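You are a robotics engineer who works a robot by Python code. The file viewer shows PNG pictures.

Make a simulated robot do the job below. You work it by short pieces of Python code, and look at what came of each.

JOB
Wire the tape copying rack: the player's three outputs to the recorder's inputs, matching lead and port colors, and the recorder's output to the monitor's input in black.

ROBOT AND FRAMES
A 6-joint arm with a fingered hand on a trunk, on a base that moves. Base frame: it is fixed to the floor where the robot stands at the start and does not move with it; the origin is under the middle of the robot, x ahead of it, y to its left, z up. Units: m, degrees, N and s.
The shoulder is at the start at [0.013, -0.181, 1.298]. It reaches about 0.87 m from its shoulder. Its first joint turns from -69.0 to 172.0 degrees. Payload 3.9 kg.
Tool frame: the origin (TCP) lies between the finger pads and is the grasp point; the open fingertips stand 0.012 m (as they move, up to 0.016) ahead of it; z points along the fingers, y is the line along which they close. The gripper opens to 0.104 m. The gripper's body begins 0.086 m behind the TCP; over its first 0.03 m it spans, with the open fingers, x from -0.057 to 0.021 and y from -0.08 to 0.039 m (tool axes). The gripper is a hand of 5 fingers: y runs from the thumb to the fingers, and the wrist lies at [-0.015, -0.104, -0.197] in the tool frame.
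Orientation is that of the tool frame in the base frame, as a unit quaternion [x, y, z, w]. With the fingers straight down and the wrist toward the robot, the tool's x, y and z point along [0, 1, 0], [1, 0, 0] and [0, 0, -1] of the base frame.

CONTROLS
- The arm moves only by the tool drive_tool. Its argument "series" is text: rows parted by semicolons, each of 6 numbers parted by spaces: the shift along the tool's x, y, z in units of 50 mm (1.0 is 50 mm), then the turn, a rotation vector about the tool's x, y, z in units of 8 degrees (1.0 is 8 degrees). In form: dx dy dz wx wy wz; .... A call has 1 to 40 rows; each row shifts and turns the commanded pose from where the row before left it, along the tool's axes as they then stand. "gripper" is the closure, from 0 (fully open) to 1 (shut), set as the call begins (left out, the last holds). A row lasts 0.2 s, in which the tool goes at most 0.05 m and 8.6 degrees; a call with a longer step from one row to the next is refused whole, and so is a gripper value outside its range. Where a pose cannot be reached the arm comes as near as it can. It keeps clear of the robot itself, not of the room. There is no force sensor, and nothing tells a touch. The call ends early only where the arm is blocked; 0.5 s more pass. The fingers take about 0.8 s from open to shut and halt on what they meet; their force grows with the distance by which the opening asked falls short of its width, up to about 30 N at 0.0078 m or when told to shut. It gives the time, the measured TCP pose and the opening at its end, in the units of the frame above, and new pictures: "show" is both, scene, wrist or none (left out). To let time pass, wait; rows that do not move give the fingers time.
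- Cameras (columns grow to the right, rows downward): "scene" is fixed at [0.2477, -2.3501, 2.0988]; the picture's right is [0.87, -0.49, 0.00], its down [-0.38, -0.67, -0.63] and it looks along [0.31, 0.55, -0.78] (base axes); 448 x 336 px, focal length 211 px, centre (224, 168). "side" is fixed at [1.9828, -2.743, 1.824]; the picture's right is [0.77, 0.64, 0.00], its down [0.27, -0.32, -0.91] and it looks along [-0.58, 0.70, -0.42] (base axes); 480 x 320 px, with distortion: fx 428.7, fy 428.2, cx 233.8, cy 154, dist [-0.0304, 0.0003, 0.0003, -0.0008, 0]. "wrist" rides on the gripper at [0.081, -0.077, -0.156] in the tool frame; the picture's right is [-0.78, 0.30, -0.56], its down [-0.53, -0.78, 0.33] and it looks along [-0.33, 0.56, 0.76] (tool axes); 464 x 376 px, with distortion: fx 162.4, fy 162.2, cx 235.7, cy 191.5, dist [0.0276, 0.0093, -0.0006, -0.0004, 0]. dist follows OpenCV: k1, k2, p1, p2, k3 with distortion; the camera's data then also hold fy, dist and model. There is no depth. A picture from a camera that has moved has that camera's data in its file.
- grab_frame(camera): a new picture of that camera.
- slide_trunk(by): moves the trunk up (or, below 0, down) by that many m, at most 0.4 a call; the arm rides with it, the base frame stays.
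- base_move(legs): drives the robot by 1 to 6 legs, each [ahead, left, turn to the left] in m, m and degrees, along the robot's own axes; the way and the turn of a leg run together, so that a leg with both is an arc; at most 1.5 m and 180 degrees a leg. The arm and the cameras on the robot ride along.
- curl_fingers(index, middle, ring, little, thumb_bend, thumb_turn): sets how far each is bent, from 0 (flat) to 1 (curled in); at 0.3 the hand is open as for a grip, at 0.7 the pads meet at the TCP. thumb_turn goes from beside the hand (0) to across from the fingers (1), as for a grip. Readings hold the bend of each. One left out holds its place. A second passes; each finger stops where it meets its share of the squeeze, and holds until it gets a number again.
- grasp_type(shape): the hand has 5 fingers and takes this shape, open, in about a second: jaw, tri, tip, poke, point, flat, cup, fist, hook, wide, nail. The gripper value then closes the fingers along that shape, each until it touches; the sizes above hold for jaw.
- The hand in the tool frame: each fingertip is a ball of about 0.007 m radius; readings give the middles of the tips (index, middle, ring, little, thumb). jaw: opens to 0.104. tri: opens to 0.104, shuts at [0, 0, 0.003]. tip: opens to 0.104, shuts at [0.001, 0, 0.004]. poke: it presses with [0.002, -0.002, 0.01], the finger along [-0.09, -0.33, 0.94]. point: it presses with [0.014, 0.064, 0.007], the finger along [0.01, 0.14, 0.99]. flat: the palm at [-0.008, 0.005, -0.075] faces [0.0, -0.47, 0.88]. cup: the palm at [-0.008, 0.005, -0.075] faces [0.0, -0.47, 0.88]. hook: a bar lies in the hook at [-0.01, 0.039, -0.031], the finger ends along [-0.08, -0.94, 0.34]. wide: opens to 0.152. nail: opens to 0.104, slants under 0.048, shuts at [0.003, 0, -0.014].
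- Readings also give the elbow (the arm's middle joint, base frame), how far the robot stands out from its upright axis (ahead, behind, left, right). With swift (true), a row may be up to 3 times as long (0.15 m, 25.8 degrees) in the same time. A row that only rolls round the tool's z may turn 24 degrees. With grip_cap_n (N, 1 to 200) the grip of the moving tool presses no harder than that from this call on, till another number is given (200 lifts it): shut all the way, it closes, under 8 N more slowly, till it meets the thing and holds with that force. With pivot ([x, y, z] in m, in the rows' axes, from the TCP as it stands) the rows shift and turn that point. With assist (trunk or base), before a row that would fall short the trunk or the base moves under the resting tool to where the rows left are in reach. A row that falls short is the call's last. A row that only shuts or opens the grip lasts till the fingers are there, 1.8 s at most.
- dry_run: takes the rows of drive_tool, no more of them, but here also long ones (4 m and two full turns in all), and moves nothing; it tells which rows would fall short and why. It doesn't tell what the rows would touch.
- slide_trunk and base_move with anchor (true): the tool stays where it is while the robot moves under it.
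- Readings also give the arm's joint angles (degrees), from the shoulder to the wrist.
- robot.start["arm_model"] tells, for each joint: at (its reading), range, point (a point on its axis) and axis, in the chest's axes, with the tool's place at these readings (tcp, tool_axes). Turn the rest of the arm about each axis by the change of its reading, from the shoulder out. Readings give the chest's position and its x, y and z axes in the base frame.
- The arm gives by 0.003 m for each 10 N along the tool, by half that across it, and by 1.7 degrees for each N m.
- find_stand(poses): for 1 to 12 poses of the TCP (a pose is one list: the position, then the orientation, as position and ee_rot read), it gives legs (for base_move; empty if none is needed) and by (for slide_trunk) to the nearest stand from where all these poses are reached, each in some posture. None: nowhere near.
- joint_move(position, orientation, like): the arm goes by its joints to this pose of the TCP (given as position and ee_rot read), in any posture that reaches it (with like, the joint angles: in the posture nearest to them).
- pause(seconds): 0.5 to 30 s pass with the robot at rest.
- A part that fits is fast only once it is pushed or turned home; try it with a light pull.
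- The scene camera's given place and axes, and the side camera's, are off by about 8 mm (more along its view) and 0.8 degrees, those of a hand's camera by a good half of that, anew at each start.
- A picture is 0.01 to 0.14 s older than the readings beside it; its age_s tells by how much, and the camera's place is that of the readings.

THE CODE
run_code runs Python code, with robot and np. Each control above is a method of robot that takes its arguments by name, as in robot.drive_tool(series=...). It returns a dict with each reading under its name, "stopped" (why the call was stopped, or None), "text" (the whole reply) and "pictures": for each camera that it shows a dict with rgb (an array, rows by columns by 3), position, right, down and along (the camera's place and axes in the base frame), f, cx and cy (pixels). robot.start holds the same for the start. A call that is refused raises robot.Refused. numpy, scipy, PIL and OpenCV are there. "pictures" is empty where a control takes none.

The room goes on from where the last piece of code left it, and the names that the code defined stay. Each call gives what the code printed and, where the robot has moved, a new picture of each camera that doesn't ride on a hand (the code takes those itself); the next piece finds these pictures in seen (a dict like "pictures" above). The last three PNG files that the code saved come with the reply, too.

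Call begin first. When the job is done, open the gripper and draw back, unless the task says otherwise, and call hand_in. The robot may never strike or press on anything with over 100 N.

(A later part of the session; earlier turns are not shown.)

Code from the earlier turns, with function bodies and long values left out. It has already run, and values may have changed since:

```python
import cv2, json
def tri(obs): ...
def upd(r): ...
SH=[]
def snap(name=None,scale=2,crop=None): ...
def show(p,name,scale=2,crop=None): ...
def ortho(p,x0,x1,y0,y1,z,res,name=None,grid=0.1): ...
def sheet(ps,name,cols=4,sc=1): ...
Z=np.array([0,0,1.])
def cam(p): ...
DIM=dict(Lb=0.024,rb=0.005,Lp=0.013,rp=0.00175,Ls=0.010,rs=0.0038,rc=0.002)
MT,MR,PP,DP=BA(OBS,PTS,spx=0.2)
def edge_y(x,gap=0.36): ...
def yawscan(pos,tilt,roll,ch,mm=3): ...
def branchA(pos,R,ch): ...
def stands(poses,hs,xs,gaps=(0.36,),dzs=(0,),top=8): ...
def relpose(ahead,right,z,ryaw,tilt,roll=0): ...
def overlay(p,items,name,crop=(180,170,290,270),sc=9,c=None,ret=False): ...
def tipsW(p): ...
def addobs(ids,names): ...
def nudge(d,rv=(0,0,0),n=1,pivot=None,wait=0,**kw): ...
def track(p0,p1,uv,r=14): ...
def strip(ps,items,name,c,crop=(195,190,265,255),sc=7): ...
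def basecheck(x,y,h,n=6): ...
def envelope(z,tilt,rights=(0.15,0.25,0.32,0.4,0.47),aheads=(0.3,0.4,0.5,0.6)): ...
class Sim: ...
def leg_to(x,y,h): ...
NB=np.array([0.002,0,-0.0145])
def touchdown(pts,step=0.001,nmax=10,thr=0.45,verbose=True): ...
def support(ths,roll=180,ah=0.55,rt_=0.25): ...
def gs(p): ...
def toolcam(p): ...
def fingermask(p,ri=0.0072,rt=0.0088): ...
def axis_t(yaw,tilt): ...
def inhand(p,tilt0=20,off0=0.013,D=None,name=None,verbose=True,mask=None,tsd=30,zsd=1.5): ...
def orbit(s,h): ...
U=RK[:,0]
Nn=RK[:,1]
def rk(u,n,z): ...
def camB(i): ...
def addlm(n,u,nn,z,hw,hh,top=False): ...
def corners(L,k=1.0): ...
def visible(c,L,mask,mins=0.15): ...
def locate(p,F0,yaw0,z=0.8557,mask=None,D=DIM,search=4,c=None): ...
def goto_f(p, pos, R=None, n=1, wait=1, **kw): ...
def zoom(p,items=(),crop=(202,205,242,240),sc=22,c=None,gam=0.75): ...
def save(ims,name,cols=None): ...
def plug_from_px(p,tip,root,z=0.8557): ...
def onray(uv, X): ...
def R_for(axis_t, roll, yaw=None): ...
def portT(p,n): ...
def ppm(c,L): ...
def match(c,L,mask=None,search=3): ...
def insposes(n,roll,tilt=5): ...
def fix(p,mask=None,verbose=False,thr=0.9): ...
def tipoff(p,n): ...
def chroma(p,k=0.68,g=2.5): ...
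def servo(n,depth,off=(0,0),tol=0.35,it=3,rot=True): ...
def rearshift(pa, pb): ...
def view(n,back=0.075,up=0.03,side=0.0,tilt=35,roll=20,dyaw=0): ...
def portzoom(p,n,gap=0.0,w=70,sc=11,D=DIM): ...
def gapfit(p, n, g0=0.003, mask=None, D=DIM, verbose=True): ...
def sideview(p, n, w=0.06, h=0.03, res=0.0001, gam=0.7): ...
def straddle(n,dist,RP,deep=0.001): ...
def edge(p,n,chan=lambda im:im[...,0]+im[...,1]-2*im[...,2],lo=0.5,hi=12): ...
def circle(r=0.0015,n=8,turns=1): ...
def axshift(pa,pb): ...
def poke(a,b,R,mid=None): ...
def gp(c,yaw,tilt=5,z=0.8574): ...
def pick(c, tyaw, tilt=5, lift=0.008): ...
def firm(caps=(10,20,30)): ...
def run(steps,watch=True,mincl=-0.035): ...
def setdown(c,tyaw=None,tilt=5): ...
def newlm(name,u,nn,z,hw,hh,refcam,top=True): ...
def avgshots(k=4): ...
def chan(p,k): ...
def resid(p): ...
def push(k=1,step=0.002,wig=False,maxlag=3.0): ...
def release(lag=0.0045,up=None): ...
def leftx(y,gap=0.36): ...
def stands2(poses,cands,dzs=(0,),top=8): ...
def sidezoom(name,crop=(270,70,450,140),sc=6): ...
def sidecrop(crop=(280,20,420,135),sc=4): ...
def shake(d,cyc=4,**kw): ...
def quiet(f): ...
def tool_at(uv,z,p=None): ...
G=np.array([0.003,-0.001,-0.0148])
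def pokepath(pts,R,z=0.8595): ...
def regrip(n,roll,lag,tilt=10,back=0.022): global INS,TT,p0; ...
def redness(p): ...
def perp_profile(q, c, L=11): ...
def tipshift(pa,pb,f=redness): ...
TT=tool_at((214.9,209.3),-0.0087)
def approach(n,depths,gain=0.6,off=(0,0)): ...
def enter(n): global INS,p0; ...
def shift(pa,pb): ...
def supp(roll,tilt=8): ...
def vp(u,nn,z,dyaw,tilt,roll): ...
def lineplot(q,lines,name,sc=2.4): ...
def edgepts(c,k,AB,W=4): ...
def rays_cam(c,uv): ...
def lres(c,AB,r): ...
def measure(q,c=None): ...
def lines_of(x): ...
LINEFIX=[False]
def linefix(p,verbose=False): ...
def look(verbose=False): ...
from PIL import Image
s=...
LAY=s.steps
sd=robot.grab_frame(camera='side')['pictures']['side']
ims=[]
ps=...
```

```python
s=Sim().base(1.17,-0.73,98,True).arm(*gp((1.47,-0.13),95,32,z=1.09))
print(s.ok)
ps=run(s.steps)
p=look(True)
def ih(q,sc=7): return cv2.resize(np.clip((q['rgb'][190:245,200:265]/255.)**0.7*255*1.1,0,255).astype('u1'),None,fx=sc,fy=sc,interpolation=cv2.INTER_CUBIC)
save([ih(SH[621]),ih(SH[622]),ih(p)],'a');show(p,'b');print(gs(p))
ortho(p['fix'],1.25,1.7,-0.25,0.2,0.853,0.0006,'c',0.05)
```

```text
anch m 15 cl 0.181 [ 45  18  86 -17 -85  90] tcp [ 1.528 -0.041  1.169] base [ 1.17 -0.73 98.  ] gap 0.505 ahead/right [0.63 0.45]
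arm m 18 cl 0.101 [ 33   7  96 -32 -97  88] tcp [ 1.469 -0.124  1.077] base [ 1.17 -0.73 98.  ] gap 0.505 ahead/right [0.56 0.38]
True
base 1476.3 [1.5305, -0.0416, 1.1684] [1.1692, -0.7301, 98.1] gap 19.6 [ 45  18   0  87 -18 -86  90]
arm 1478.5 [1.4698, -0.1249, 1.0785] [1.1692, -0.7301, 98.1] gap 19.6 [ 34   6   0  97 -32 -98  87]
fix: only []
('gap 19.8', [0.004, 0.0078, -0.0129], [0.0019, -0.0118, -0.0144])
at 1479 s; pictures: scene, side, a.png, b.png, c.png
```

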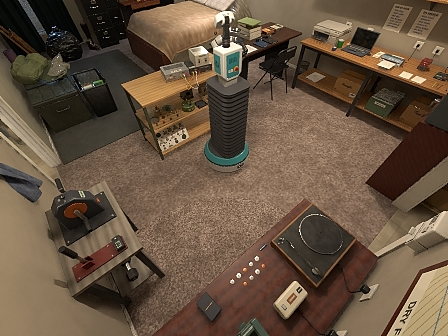

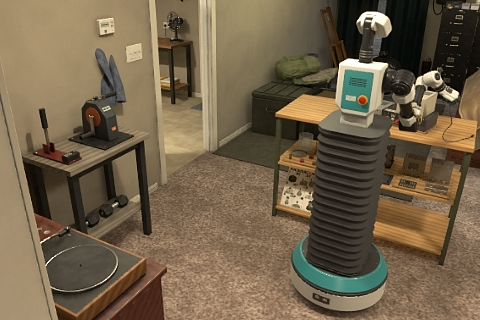

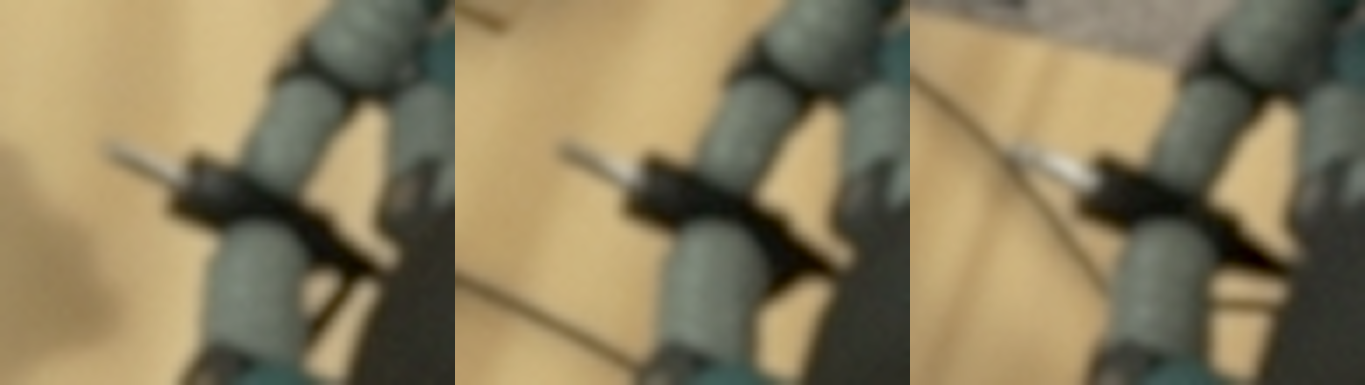

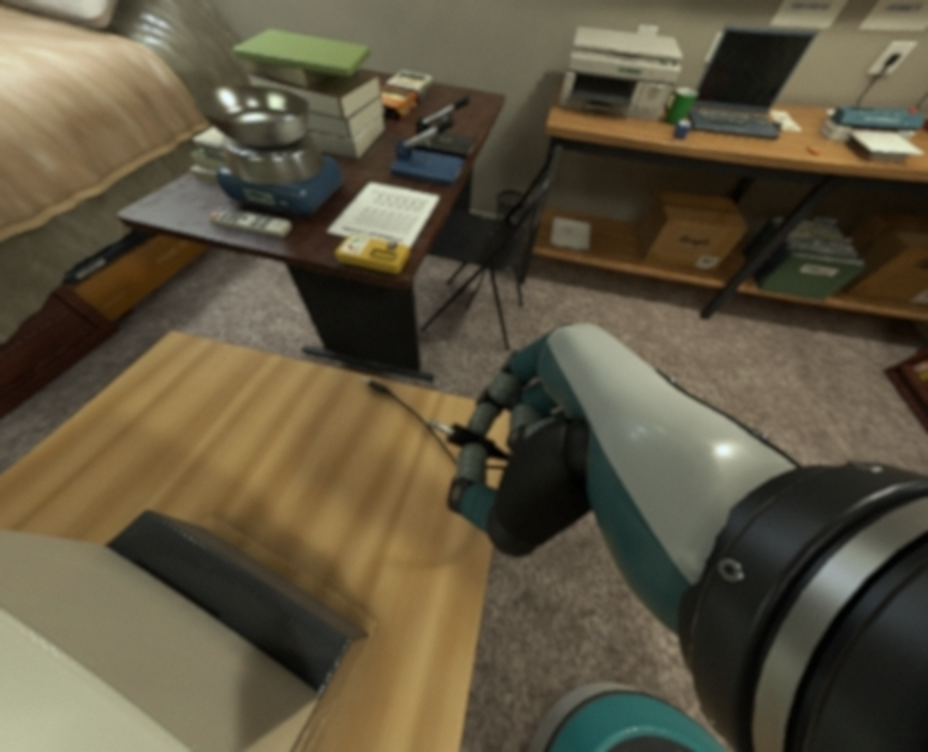

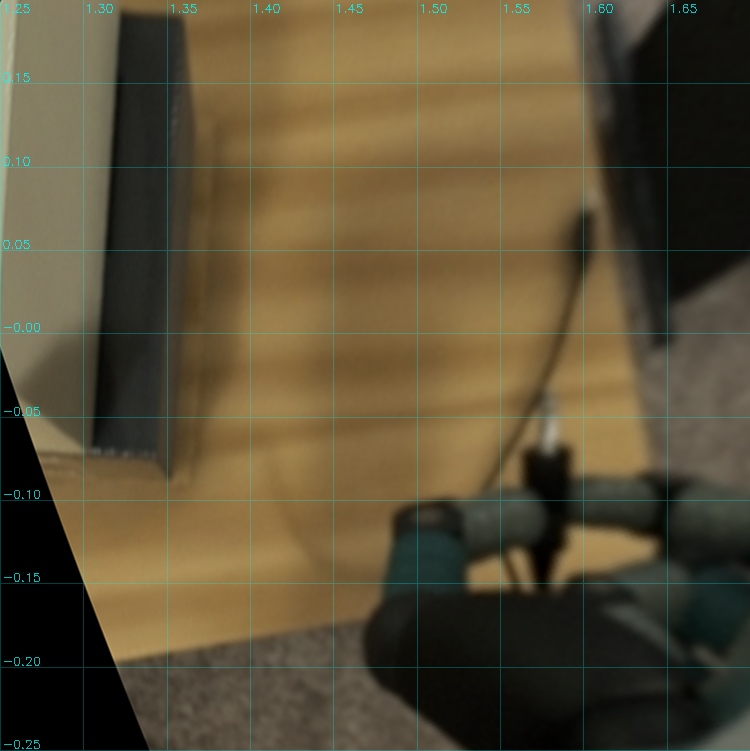

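```python
s=Sim().arm(*gp((1.42,-0.13),95,36,z=1.14)).base(1.07,-0.745,98.1)
print(s.ok)
assert s.ok
ims=[]
for k in s.steps:
    run([k]);p=look(True);ims.append(ortho(p['fix'],1.25,1.7,-0.25,0.2,0.853,0.0007,None,0.05))
save(ims,'c');show(p,'b');Image.fromarray(sidecrop((400,50,480,150),8)).save('a.png')
```

```text
arm m 16 cl 0.087 [ 38  -1  98 -41 -99  86] tcp [ 1.419 -0.123  1.127] base [ 1.169 -0.73  98.1  ] gap 0.505 ahead/right [0.57 0.33]
base m 16 cl 0.041 [ 38  -1  98 -41 -99  86] tcp [ 1.32  -0.138  1.127] base [ 1.07  -0.745 98.1  ] gap 0.503 ahead/right [0.57 0.33]
True
arm 1480.2 [1.4179, -0.1215, 1.1268] [1.1692, -0.7301, 98.1] gap 19.6 [ 39  -2   0  98 -42 -99  85]
fix 642 3 dp [-0.8 -0.6  0.2] [-0.02 -0.16  0.07] med px 0.14
base 1483.0 [1.3227, -0.1362, 1.1282] [1.0687, -0.747, 97.8] gap 19.6 [ 39  -2   0  98 -42 -99  85]
fix 644 13 dp [-0.1 -1.  -0.6] [-0.11 -0.16 -0.08] med px 0.07
at 1484 s; pictures: scene, side, c.png, b.png, a.png
```

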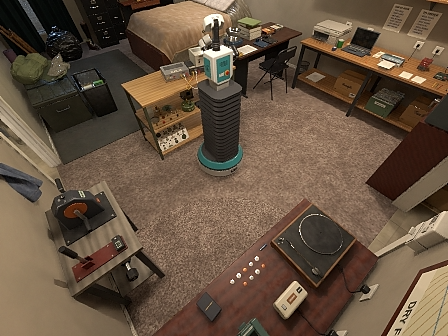

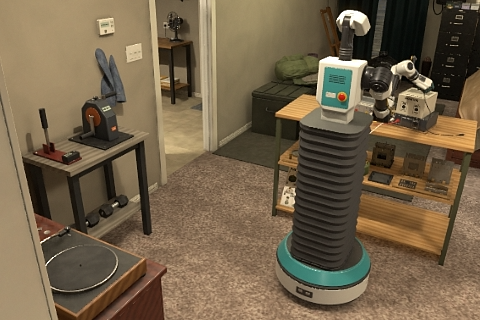

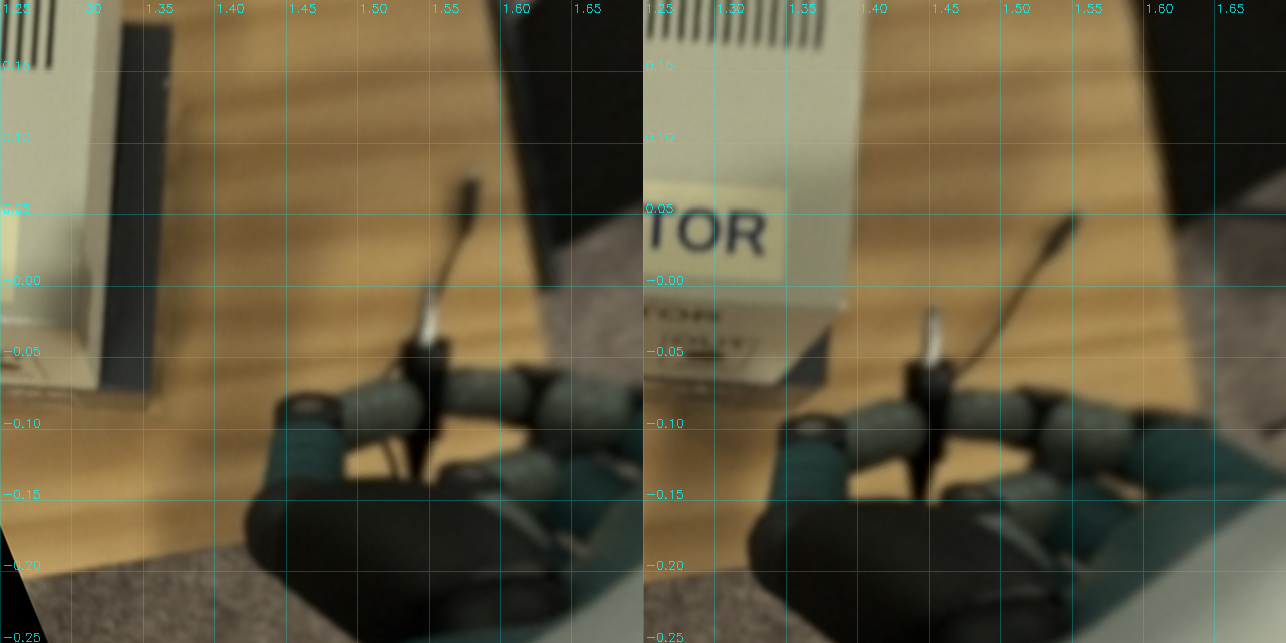

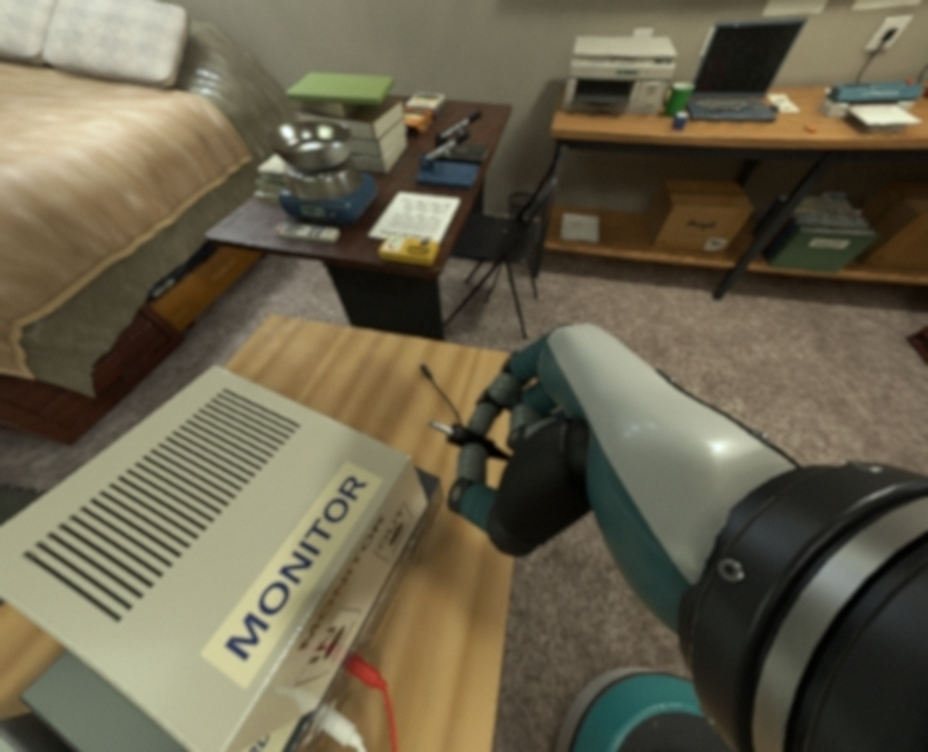

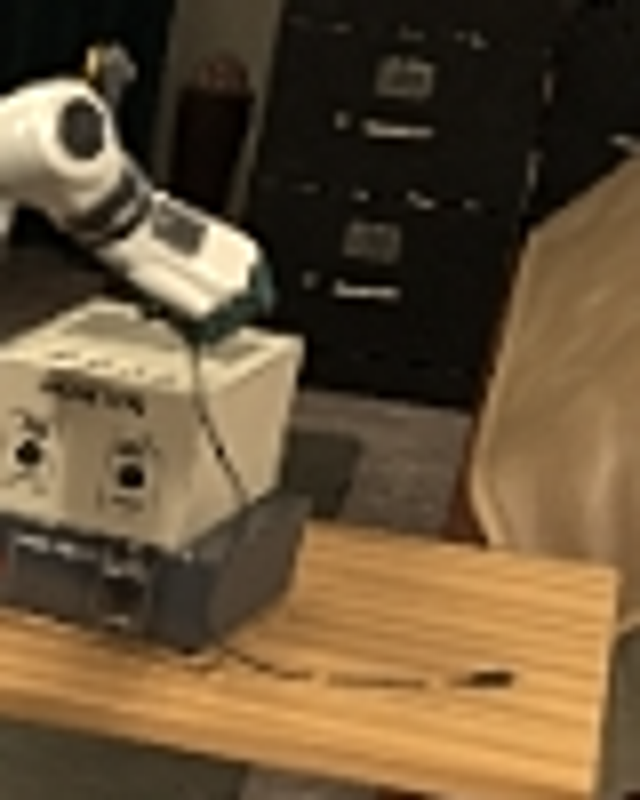

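```python
s=Sim().arm(*gp((1.32,-0.175),92,32,z=1.10)).base(0.91,-0.76,100,True).arm(*vp(0.485,-0.10,1.05,0,28,25)).arm(*vp(0.48,-0.10,0.99,0,25,40)).arm(*vp(0.477,-0.11,0.93,0,12,55)).base(0.92,-0.665,100,True)
print(s.ok)
print(G,NB,TT,DIM)
```

```text
arm m 15 cl 0.04 [  32   -3  100  -44 -100   87] tcp [ 1.32  -0.169  1.087] base [ 1.069 -0.747 97.8  ] gap 0.504 ahead/right [0.54 0.33]
anch m 13 cl 0.051 [  26   31  100  -10 -100   97] tcp [ 1.32  -0.169  1.087] base [  0.91  -0.76 100.  ] gap 0.491 ahead/right [0.51 0.51]
arm m 9 cl 0.052 [  23   37  102   19 -105  118] tcp [ 1.285 -0.183  1.036] base [  0.91  -0.76 100.  ] gap 0.491 ahead/right [0.5  0.47]
arm m 11 cl 0.066 [ 17  44  97  40 -93 123] tcp [ 1.276 -0.183  0.978] base [  0.91  -0.76 100.  ] gap 0.491 ahead/right [0.5  0.46]
arm m 23 cl 0.035 [ 21  44  79  58 -91 106] tcp [ 1.269 -0.196  0.921] base [  0.91  -0.76 100.  ] gap 0.491 ahead/right [0.49 0.45]
anch m 25 cl 0.035 [-13  69 105  78 -66 123] tcp [ 1.269 -0.196  0.921] base [  0.92   -0.665 100.   ] gap 0.399 ahead/right [0.4  0.43]
True
[ 0.003  -0.001  -0.0148] [ 0.002   0.     -0.0145] [ 0.0339 -0.0019 -0.0093] {'Lb': 0.025, 'rb': 0.0057, 'Lp': 0.0135, 'rp': 0.00175, 'Ls': 0.01, 'rs': 0.0042, 'rc': 0.002}
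at 1484 s; pictures: none, as the robot has not moved
```

```python
s=Sim().arm(*gp((1.32,-0.175),92,28,z=1.08)).base(0.91,-0.76,100,True).arm(*vp(0.485,-0.10,1.03,0,22,25)).arm(*vp(0.48,-0.10,0.98,0,20,40)).arm(*vp(0.477,-0.11,0.93,0,12,55))
assert s.ok
ps=run(s.steps)
p=look(True)
sheet(ps+[p],'a',3);Image.fromarray(sidecrop((380,50,480,150),8)).save('b.png')
Image.fromarray(zoom(p,[],crop=(205,198,255,236),sc=16)).save('c.png');print(gs(p))
```

```text
arm m 14 cl 0.037 [  32   -3   97  -43 -101   87] tcp [ 1.32  -0.17   1.066] base [ 1.069 -0.747 97.8  ] gap 0.504 ahead/right [0.54 0.33]
anch m 12 cl 0.051 [  27   29   97  -11 -100   95] tcp [ 1.32  -0.17   1.066] base [  0.91  -0.76 100.  ] gap 0.491 ahead/right [0.51 0.51]
arm m 8 cl 0.052 [  25   35   97   19 -107  112] tcp [ 1.284 -0.184  1.016] base [  0.91  -0.76 100.  ] gap 0.491 ahead/right [0.5  0.47]
arm m 9 cl 0.067 [ 20  42  92  40 -96 117] tcp [ 1.276 -0.184  0.968] base [  0.91  -0.76 100.  ] gap 0.491 ahead/right [0.5  0.46]
arm m 20 cl 0.035 [ 21  44  79  58 -91 106] tcp [ 1.269 -0.196  0.921] base [  0.91  -0.76 100.  ] gap 0.491 ahead/right [0.49 0.45]
arm 1484.9 [1.3205, -0.1701, 1.0667] [1.0689, -0.7469, 97.8] gap 19.6 [  33   -4    0   98  -44 -102   86]
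base 1488.7 [1.3202, -0.1712, 1.0661] [0.9136, -0.756, 99.7] gap 20.0 [  27   29    0   98  -12 -102   94]
arm 1490.3 [1.2857, -0.1844, 1.014] [0.9138, -0.7559, 99.7] gap 20.0 [  25   35    0   99   18 -109  112]
arm 1491.7 [1.2761, -0.1826, 0.9701] [0.9138, -0.7559, 99.7] gap 20.0 [ 20  42   0  95  40 -97 119]
arm 1493.1 [1.269, -0.1974, 0.9204] [0.9138, -0.7559, 99.7] gap 20.0 [ 20  45   0  83  58 -91 109]
fix 650 10 dp [-0.9 -0.2  0.2] [ 0.09 -0.04 -0.08] med px 0.09
('gap 20.3', [0.004, 0.0078, -0.0129], [0.0013, -0.0122, -0.0146])
at 1495 s; pictures: scene, side, a.png, b.png, c.png
```

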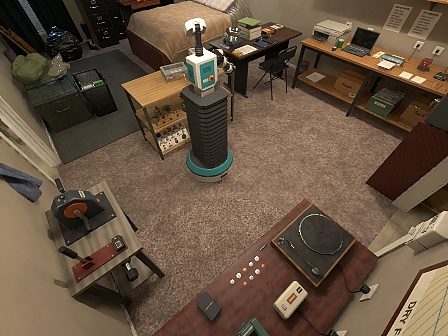

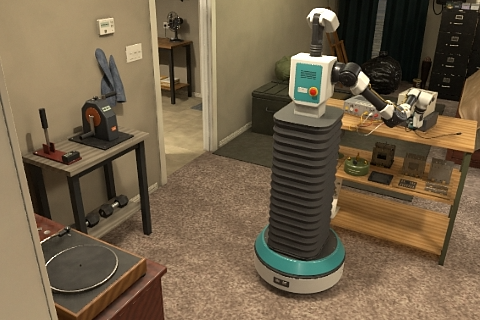

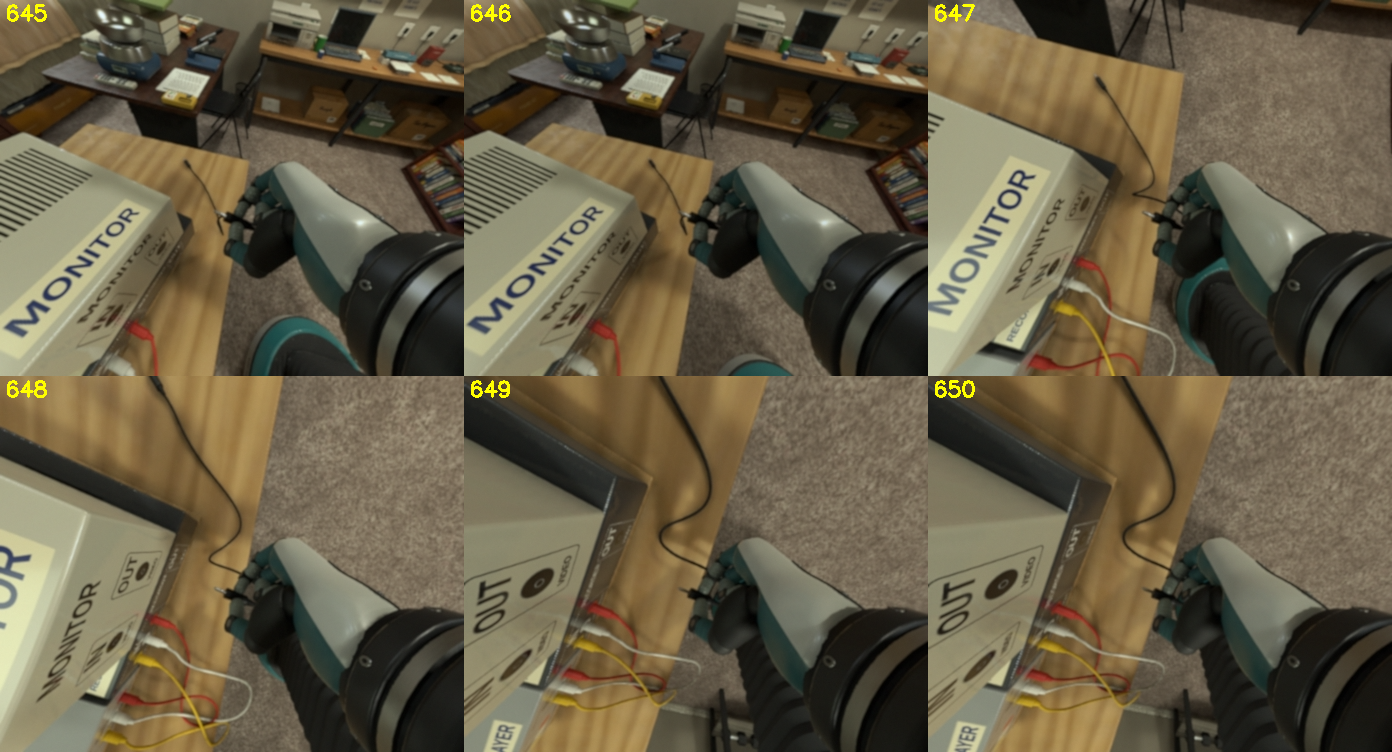

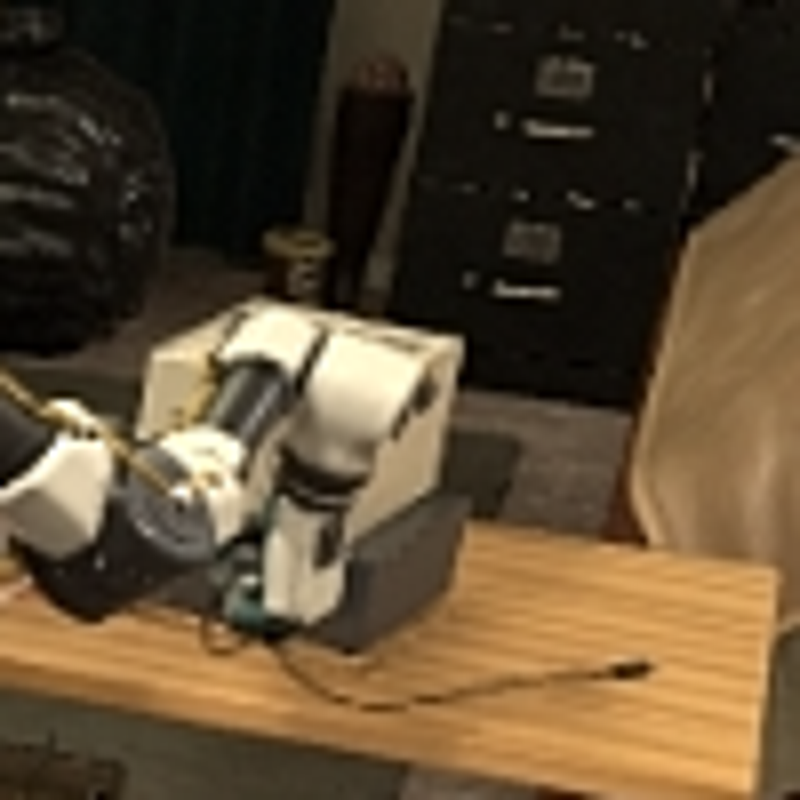

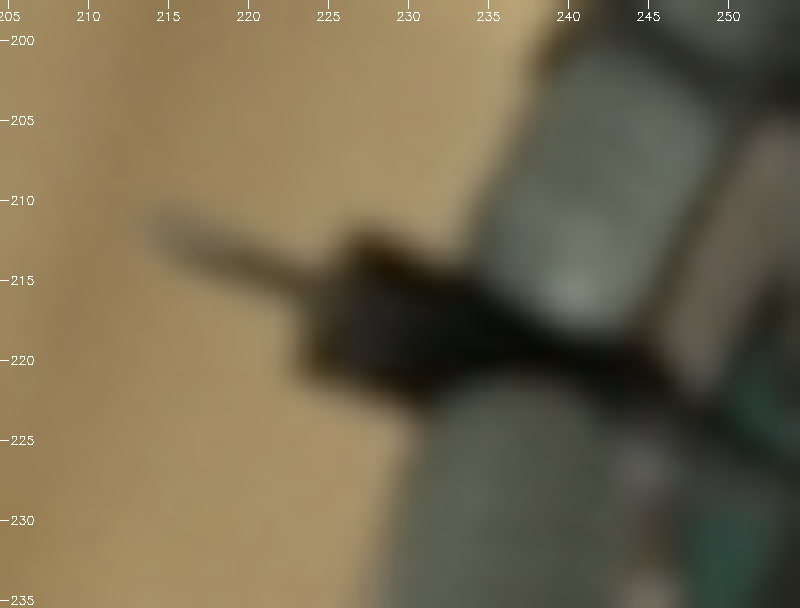

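```python
ids=[619,621,622,640,645,646,647,648,650]
a_=axis_t(np.radians(-5),np.radians(8));TT=tool_at((213.5,211.2),-0.0087);print(TT)
ims=[cv2.putText(zoom(SH[i],[],crop=(208,200,256,234),sc=10),str(i),(380,320),0,1,(255,255,0),2) for i in ids]
save(ims,'a',3)
for i in ids: print(i,gs(SH[i]))
```

```text
[ 0.031  -0.0052 -0.0087]
619 ('gap 21.5', [0.0055, 0.0082, -0.0132], [0.002, -0.0129, -0.0149])
621 ('gap 19.2', [0.004, 0.0078, -0.0129], [0.0018, -0.0112, -0.015])
622 ('gap 19.2', [0.004, 0.0078, -0.0129], [0.0018, -0.0112, -0.015])
640 ('gap 19.8', [0.004, 0.0078, -0.0129], [0.0019, -0.0118, -0.0144])
645 ('gap 19.8', [0.004, 0.0078, -0.0129], [0.0019, -0.0118, -0.0144])
646 ('gap 20.3', [0.004, 0.0078, -0.0129], [0.0013, -0.0122, -0.0146])
647 ('gap 20.3', [0.004, 0.0078, -0.0129], [0.0013, -0.0122, -0.0146])
648 ('gap 20.3', [0.004, 0.0078, -0.0129], [0.0013, -0.0122, -0.0146])
650 ('gap 20.3', [0.004, 0.0078, -0.0129], [0.0013, -0.0122, -0.0146])
at 1495 s; pictures: a.png
```

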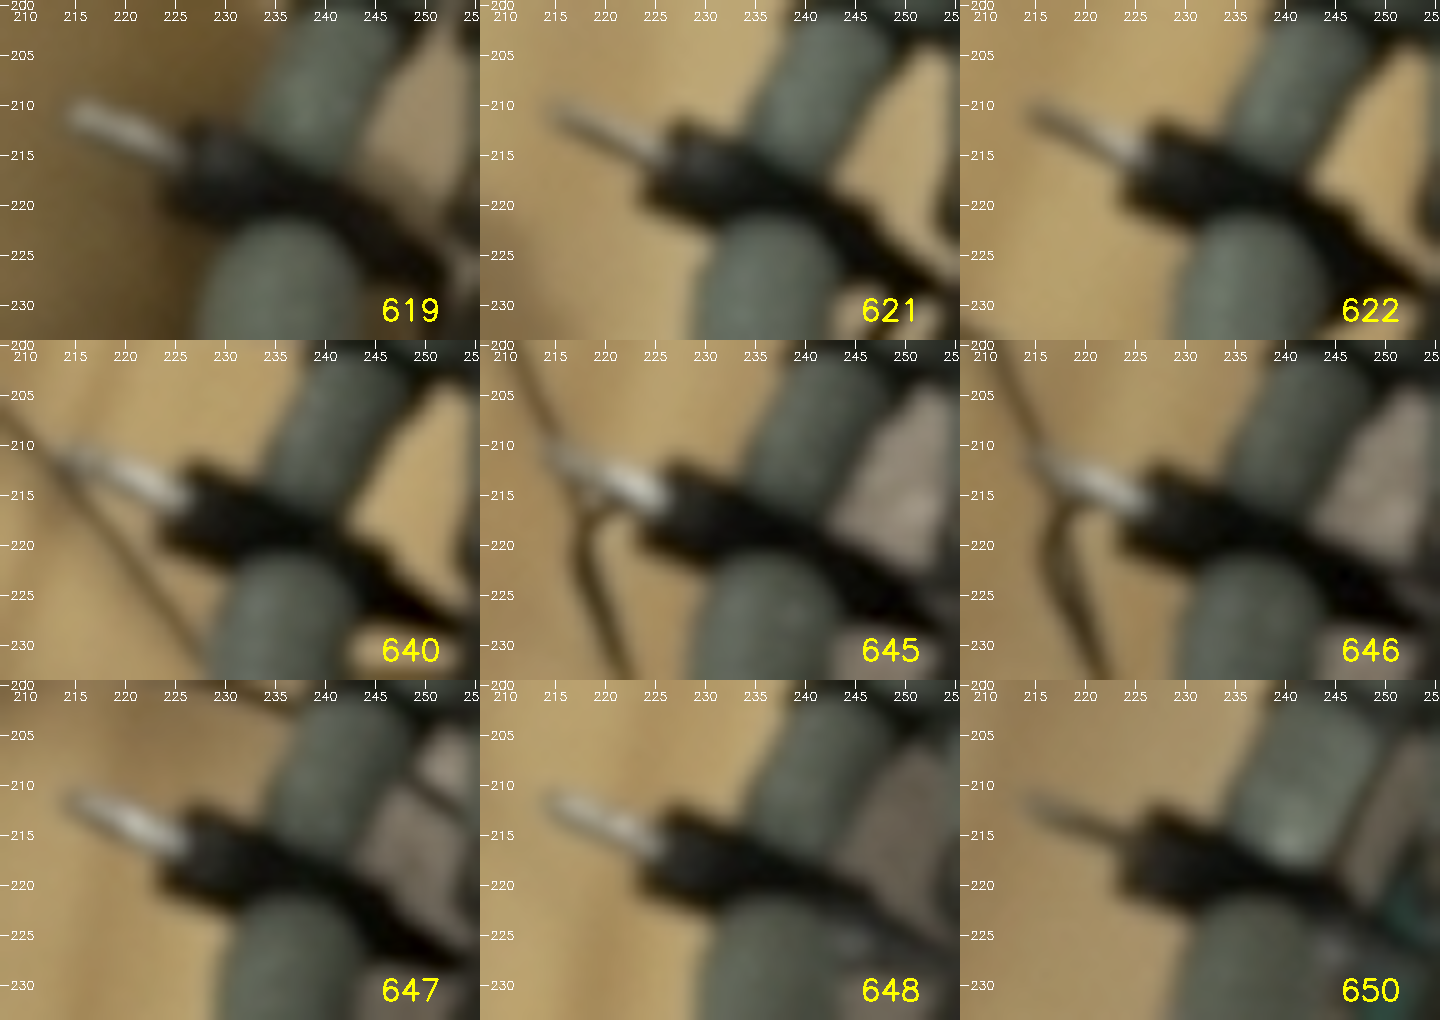

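```python
ims=[]
for yw in (-3,-6):
  for i in (648,650):
    a_=axis_t(np.radians(yw),np.radians(8));TT=tool_at((214.0,211.3),-0.0087)
    ims.append(cv2.putText(zoom(SH[i],[(TT-a_*DIM['Lp'],a_)],crop=(208,200,258,234),sc=14),'%d yaw %d'%(i,yw),(420,450),0,1,(255,255,0),2))
print(TT)
save(ims,'a',2)
```

```text
[ 0.0305 -0.005  -0.0087]
at 1495 s; pictures: a.png
```

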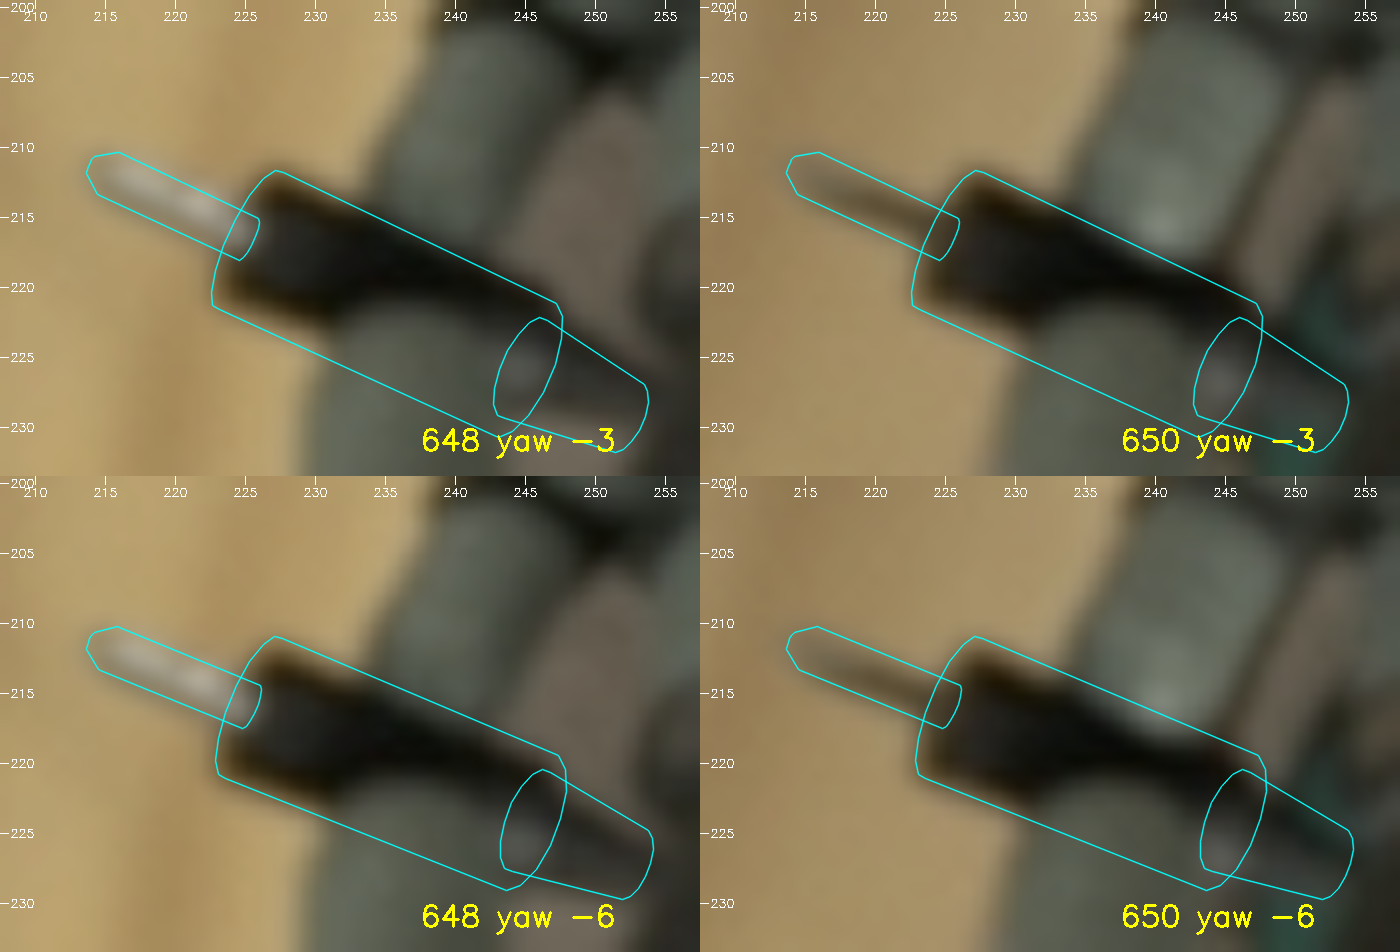

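```python
n='rO';roll=54
a_=axis_t(np.radians(-4.5),np.radians(8));TT=tool_at((214.0,211.6),-0.0087);RI=R_for(a_,roll);print(TT)
def tp(d,du=0,dz=0): return PP[n]+Nn*d+U*du+Z*dz-RI@TT,RI
s=Sim().base(0.92,-0.665,100,True).arm(*tp(-0.065,0,0.015))
s2=Sim().base(0.92,-0.665,100,True).arm(*tp(-0.065,0,0.015)).arm(*tp(-0.03)).arm(*tp(0.0135))
assert s.ok and s2.ok
ps=run(s.steps)
p=look(True);print(tipoff(p,n))
show(p,'a');Image.fromarray(sidecrop((380,70,480,150),8)).save('b.png')
Image.fromarray(zoom(p,[(TT-a_*DIM['Lp'],a_)],crop=(205,198,258,236),sc=16)).save('c.png');print(gs(p))
```

```text
[ 0.0304 -0.0053 -0.0087]
anch m 25 cl 0.035 [-14  70 105  79 -65 124] tcp [ 1.27  -0.197  0.92 ] base [  0.92   -0.665 100.   ] gap 0.399 ahead/right [0.4  0.43]
arm m 28 cl 0.016 [  3  54  95  69 -87 117] tcp [ 1.273 -0.18   0.901] base [  0.92   -0.665 100.   ] gap 0.399 ahead/right [0.42 0.43]
anch m 25 cl 0.035 [-14  70 105  79 -65 124] tcp [ 1.27  -0.197  0.92 ] base [  0.92   -0.665 100.   ] gap 0.399 ahead/right [0.4  0.43]
arm m 28 cl 0.016 [  3  54  95  69 -87 117] tcp [ 1.273 -0.18   0.901] base [  0.92   -0.665 100.   ] gap 0.399 ahead/right [0.42 0.43]
arm m 22 cl 0.001 [ 14  45  83  60 -93 109] tcp [ 1.275 -0.145  0.886] base [  0.92   -0.665 100.   ] gap 0.399 ahead/right [0.45 0.44]
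arm m 20 cl -0.015 [ 27  38  68  50 -95 101] tcp [ 1.278 -0.102  0.886] base [  0.92   -0.665 100.   ] gap 0.399 ahead/right [0.49 0.45]
base 1498.4 [1.2692, -0.1969, 0.9205] [0.9202, -0.6623, 100.3] gap 19.9 [-15  73   0 106  80 -63 125]
arm 1499.2 [1.2723, -0.1798, 0.9002] [0.9202, -0.6624, 100.3] gap 19.9 [  2  55   0  96  70 -86 118]
fix 653 5 dp [-0.1  0.5  1.3] [0.07 0.06 0.04] med px 0.05
[ -0.8 -64.8  15.5]
('gap 20.2', [0.004, 0.0078, -0.0129], [0.0015, -0.0121, -0.0154])
at 1500 s; pictures: scene, side, a.png, b.png, c.png
```

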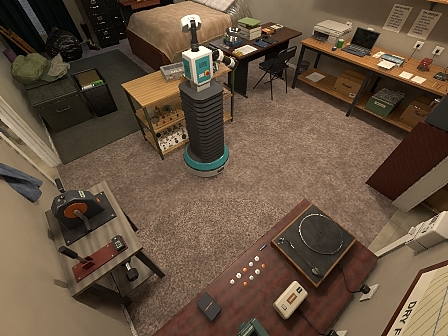

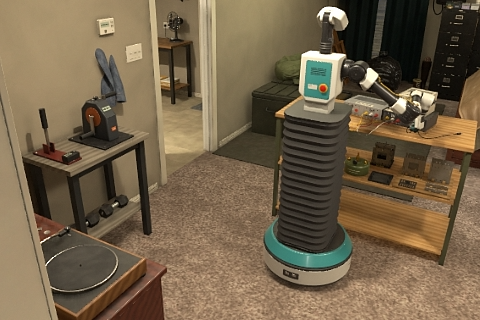

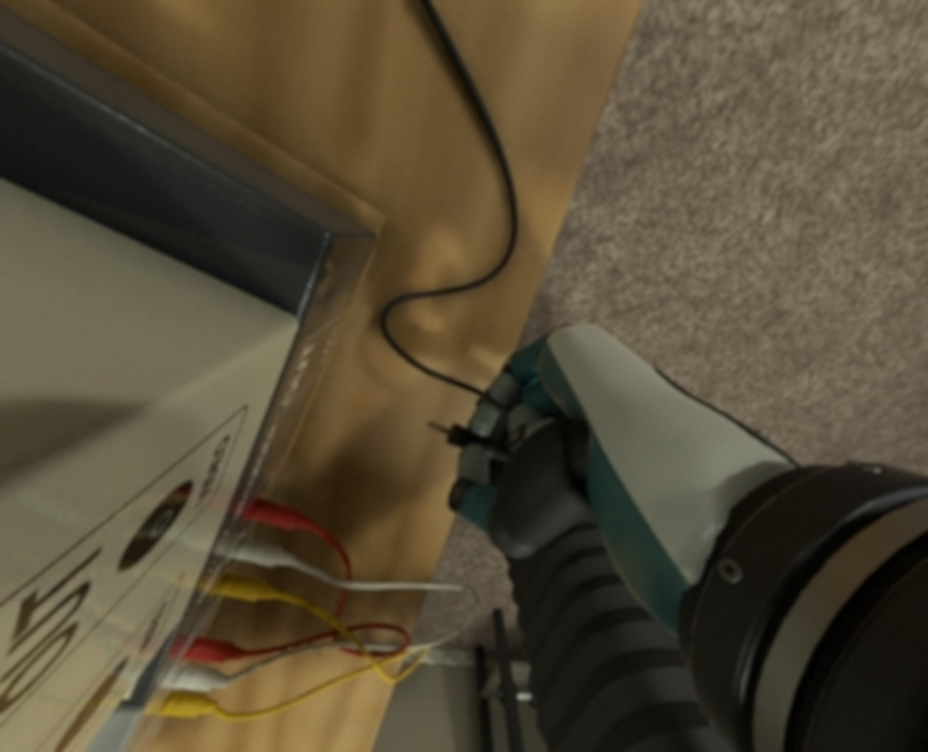

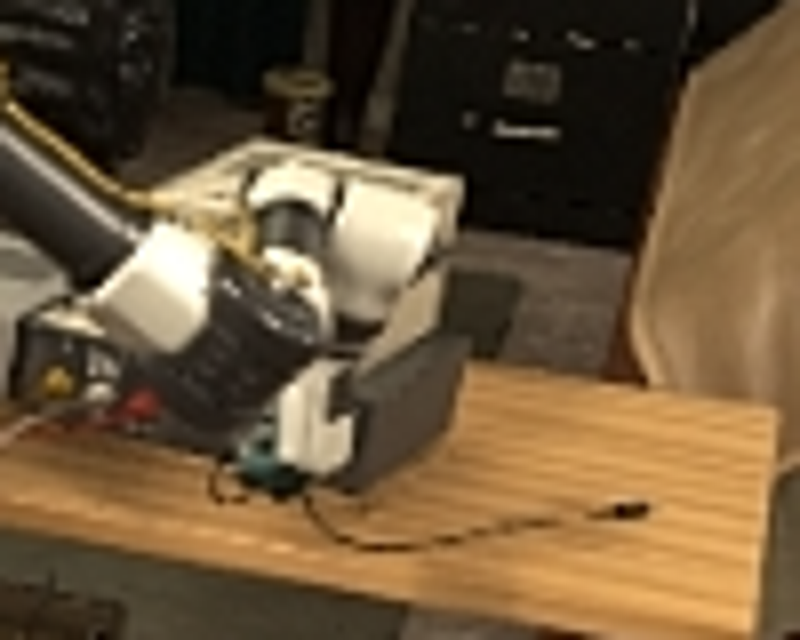

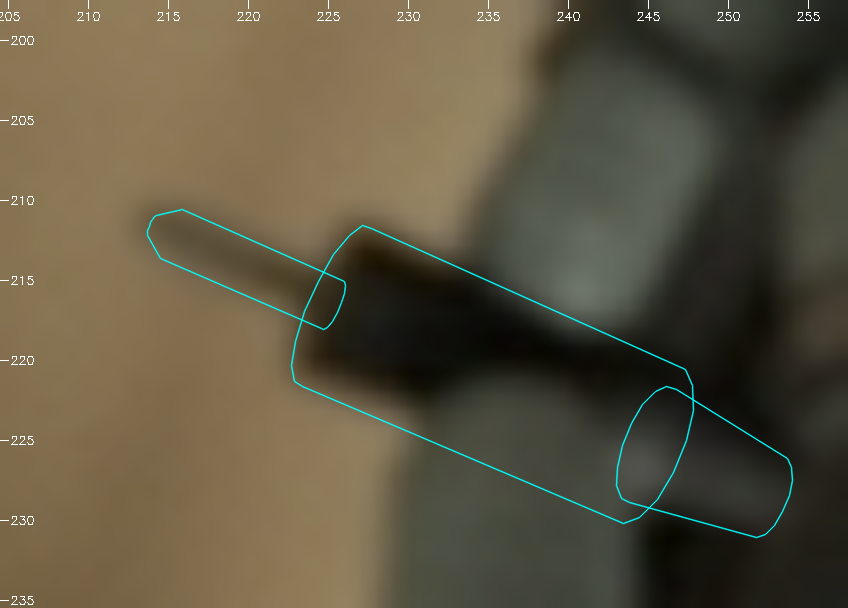

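```python
goto_f(p,*tp(-0.05,0,0.005),n=4);p=look(True);print(tipoff(p,n))
LINEFIX[0]=True
p=look(True);print(tipoff(p,n))
goto_f(p,*tp(-0.035,0,0.0),n=4);p=look(True);print(tipoff(p,n))
show(p,'a');Image.fromarray(sidecrop((380,70,480,150),8)).save('b.png')
Image.fromarray(zoom(p,[(TT-a_*DIM['Lp'],a_)],crop=(190,190,258,240),sc=13)).save('c.png');print(gs(p))
```

```text
fix: only []
[ -0.7 -50.7   4.7]
linefix 655 ['L1', 'L3', 'L4'] [ 0.2  0.3 -0. ] [-0.02  0.04 -0.02] med 0.05
[ -0.5 -50.5   4.6]
linefix 656 ['L1', 'L3', 'L4'] [-1.  -1.5  1.5] [-0.02 -0.03 -0.12] med 0.05
[ -0.1 -35.6  -0.5]
('gap 19.3', [0.0072, 0.0074, -0.013], [0.0006, -0.0103, -0.0168])
at 1504 s; pictures: scene, side, a.png, b.png, c.png
```

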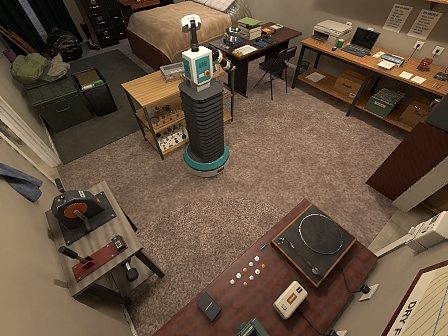

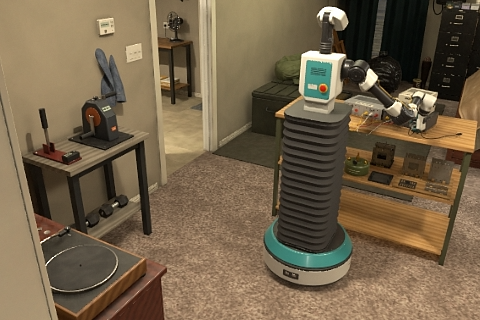

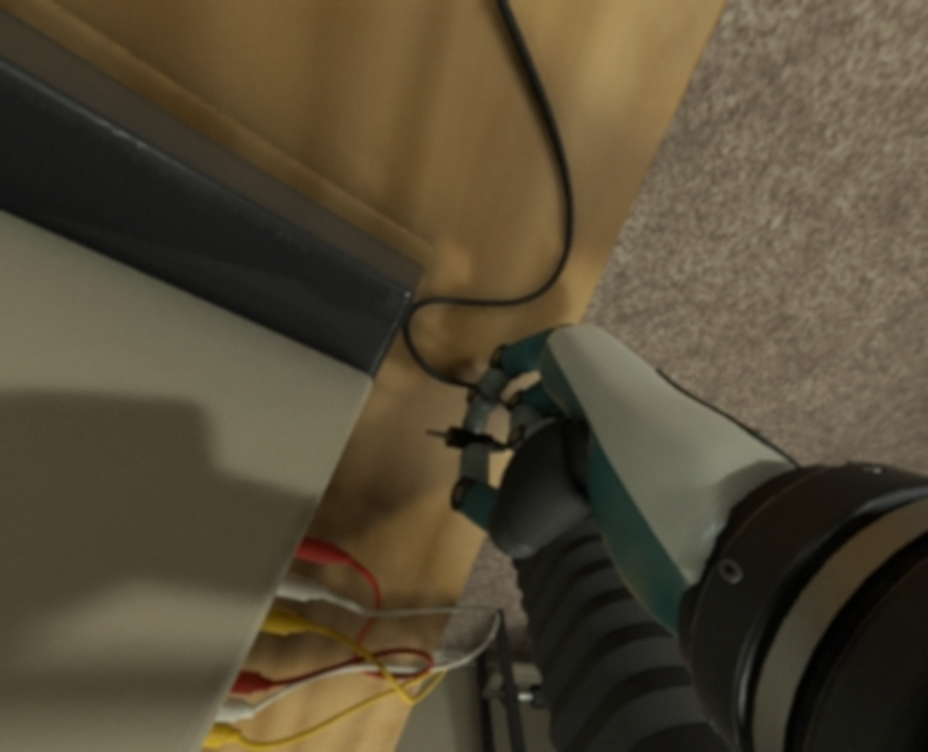

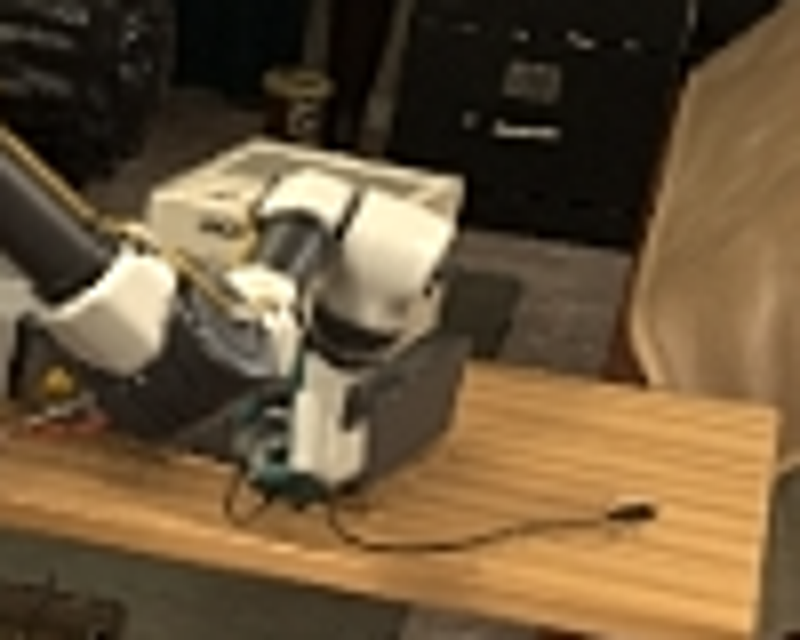

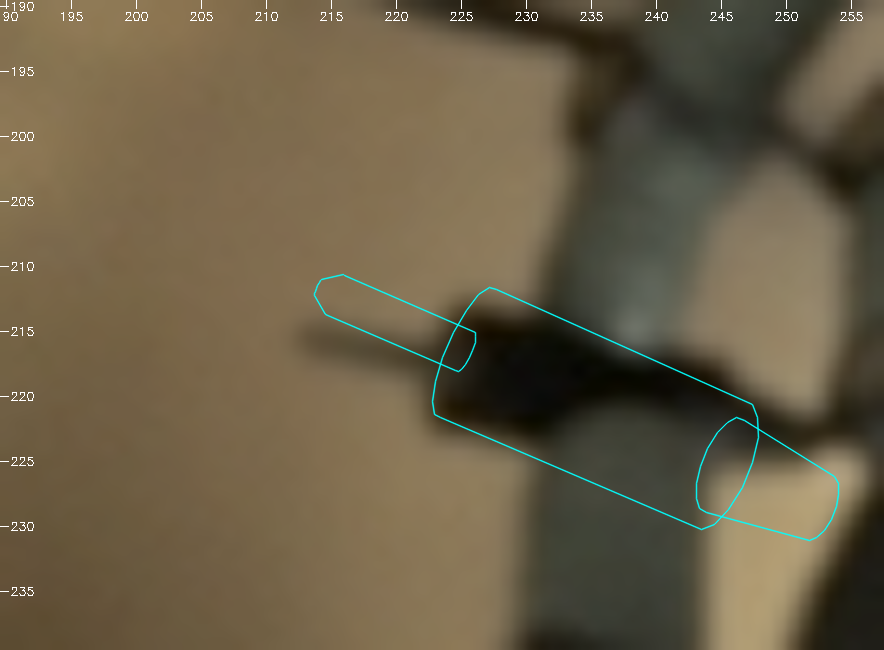

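```python
nudge(Z*0.012-Nn*0.004,n=3,wait=1);pa=snap();print(gs(pa))
nudge(Z*0.015-Nn*0.03,n=3,wait=1);LINEFIX[0]=False;p=look(True);print(gs(p),tipoff(p,n))
save([zoom(q,[(TT-a_*DIM['Lp'],a_)],crop=(200,190,258,240),sc=10) for q in (SH[654],pa,p)],'c')
sheet([SH[654],SH[656],p],'a',3)
```

```text
('gap 19.3', [0.0072, 0.0074, -0.013], [0.0006, -0.0103, -0.0168])
fix 658 7 dp [ 0.6 -0.  -0.1] [ 0.19  0.05 -0.09] med px 0.19
('gap 19.3', [0.0072, 0.0074, -0.013], [0.0006, -0.0103, -0.0168]) [  0.5 -68.5  26.5]
at 1507 s; pictures: scene, side, c.png, a.png
```

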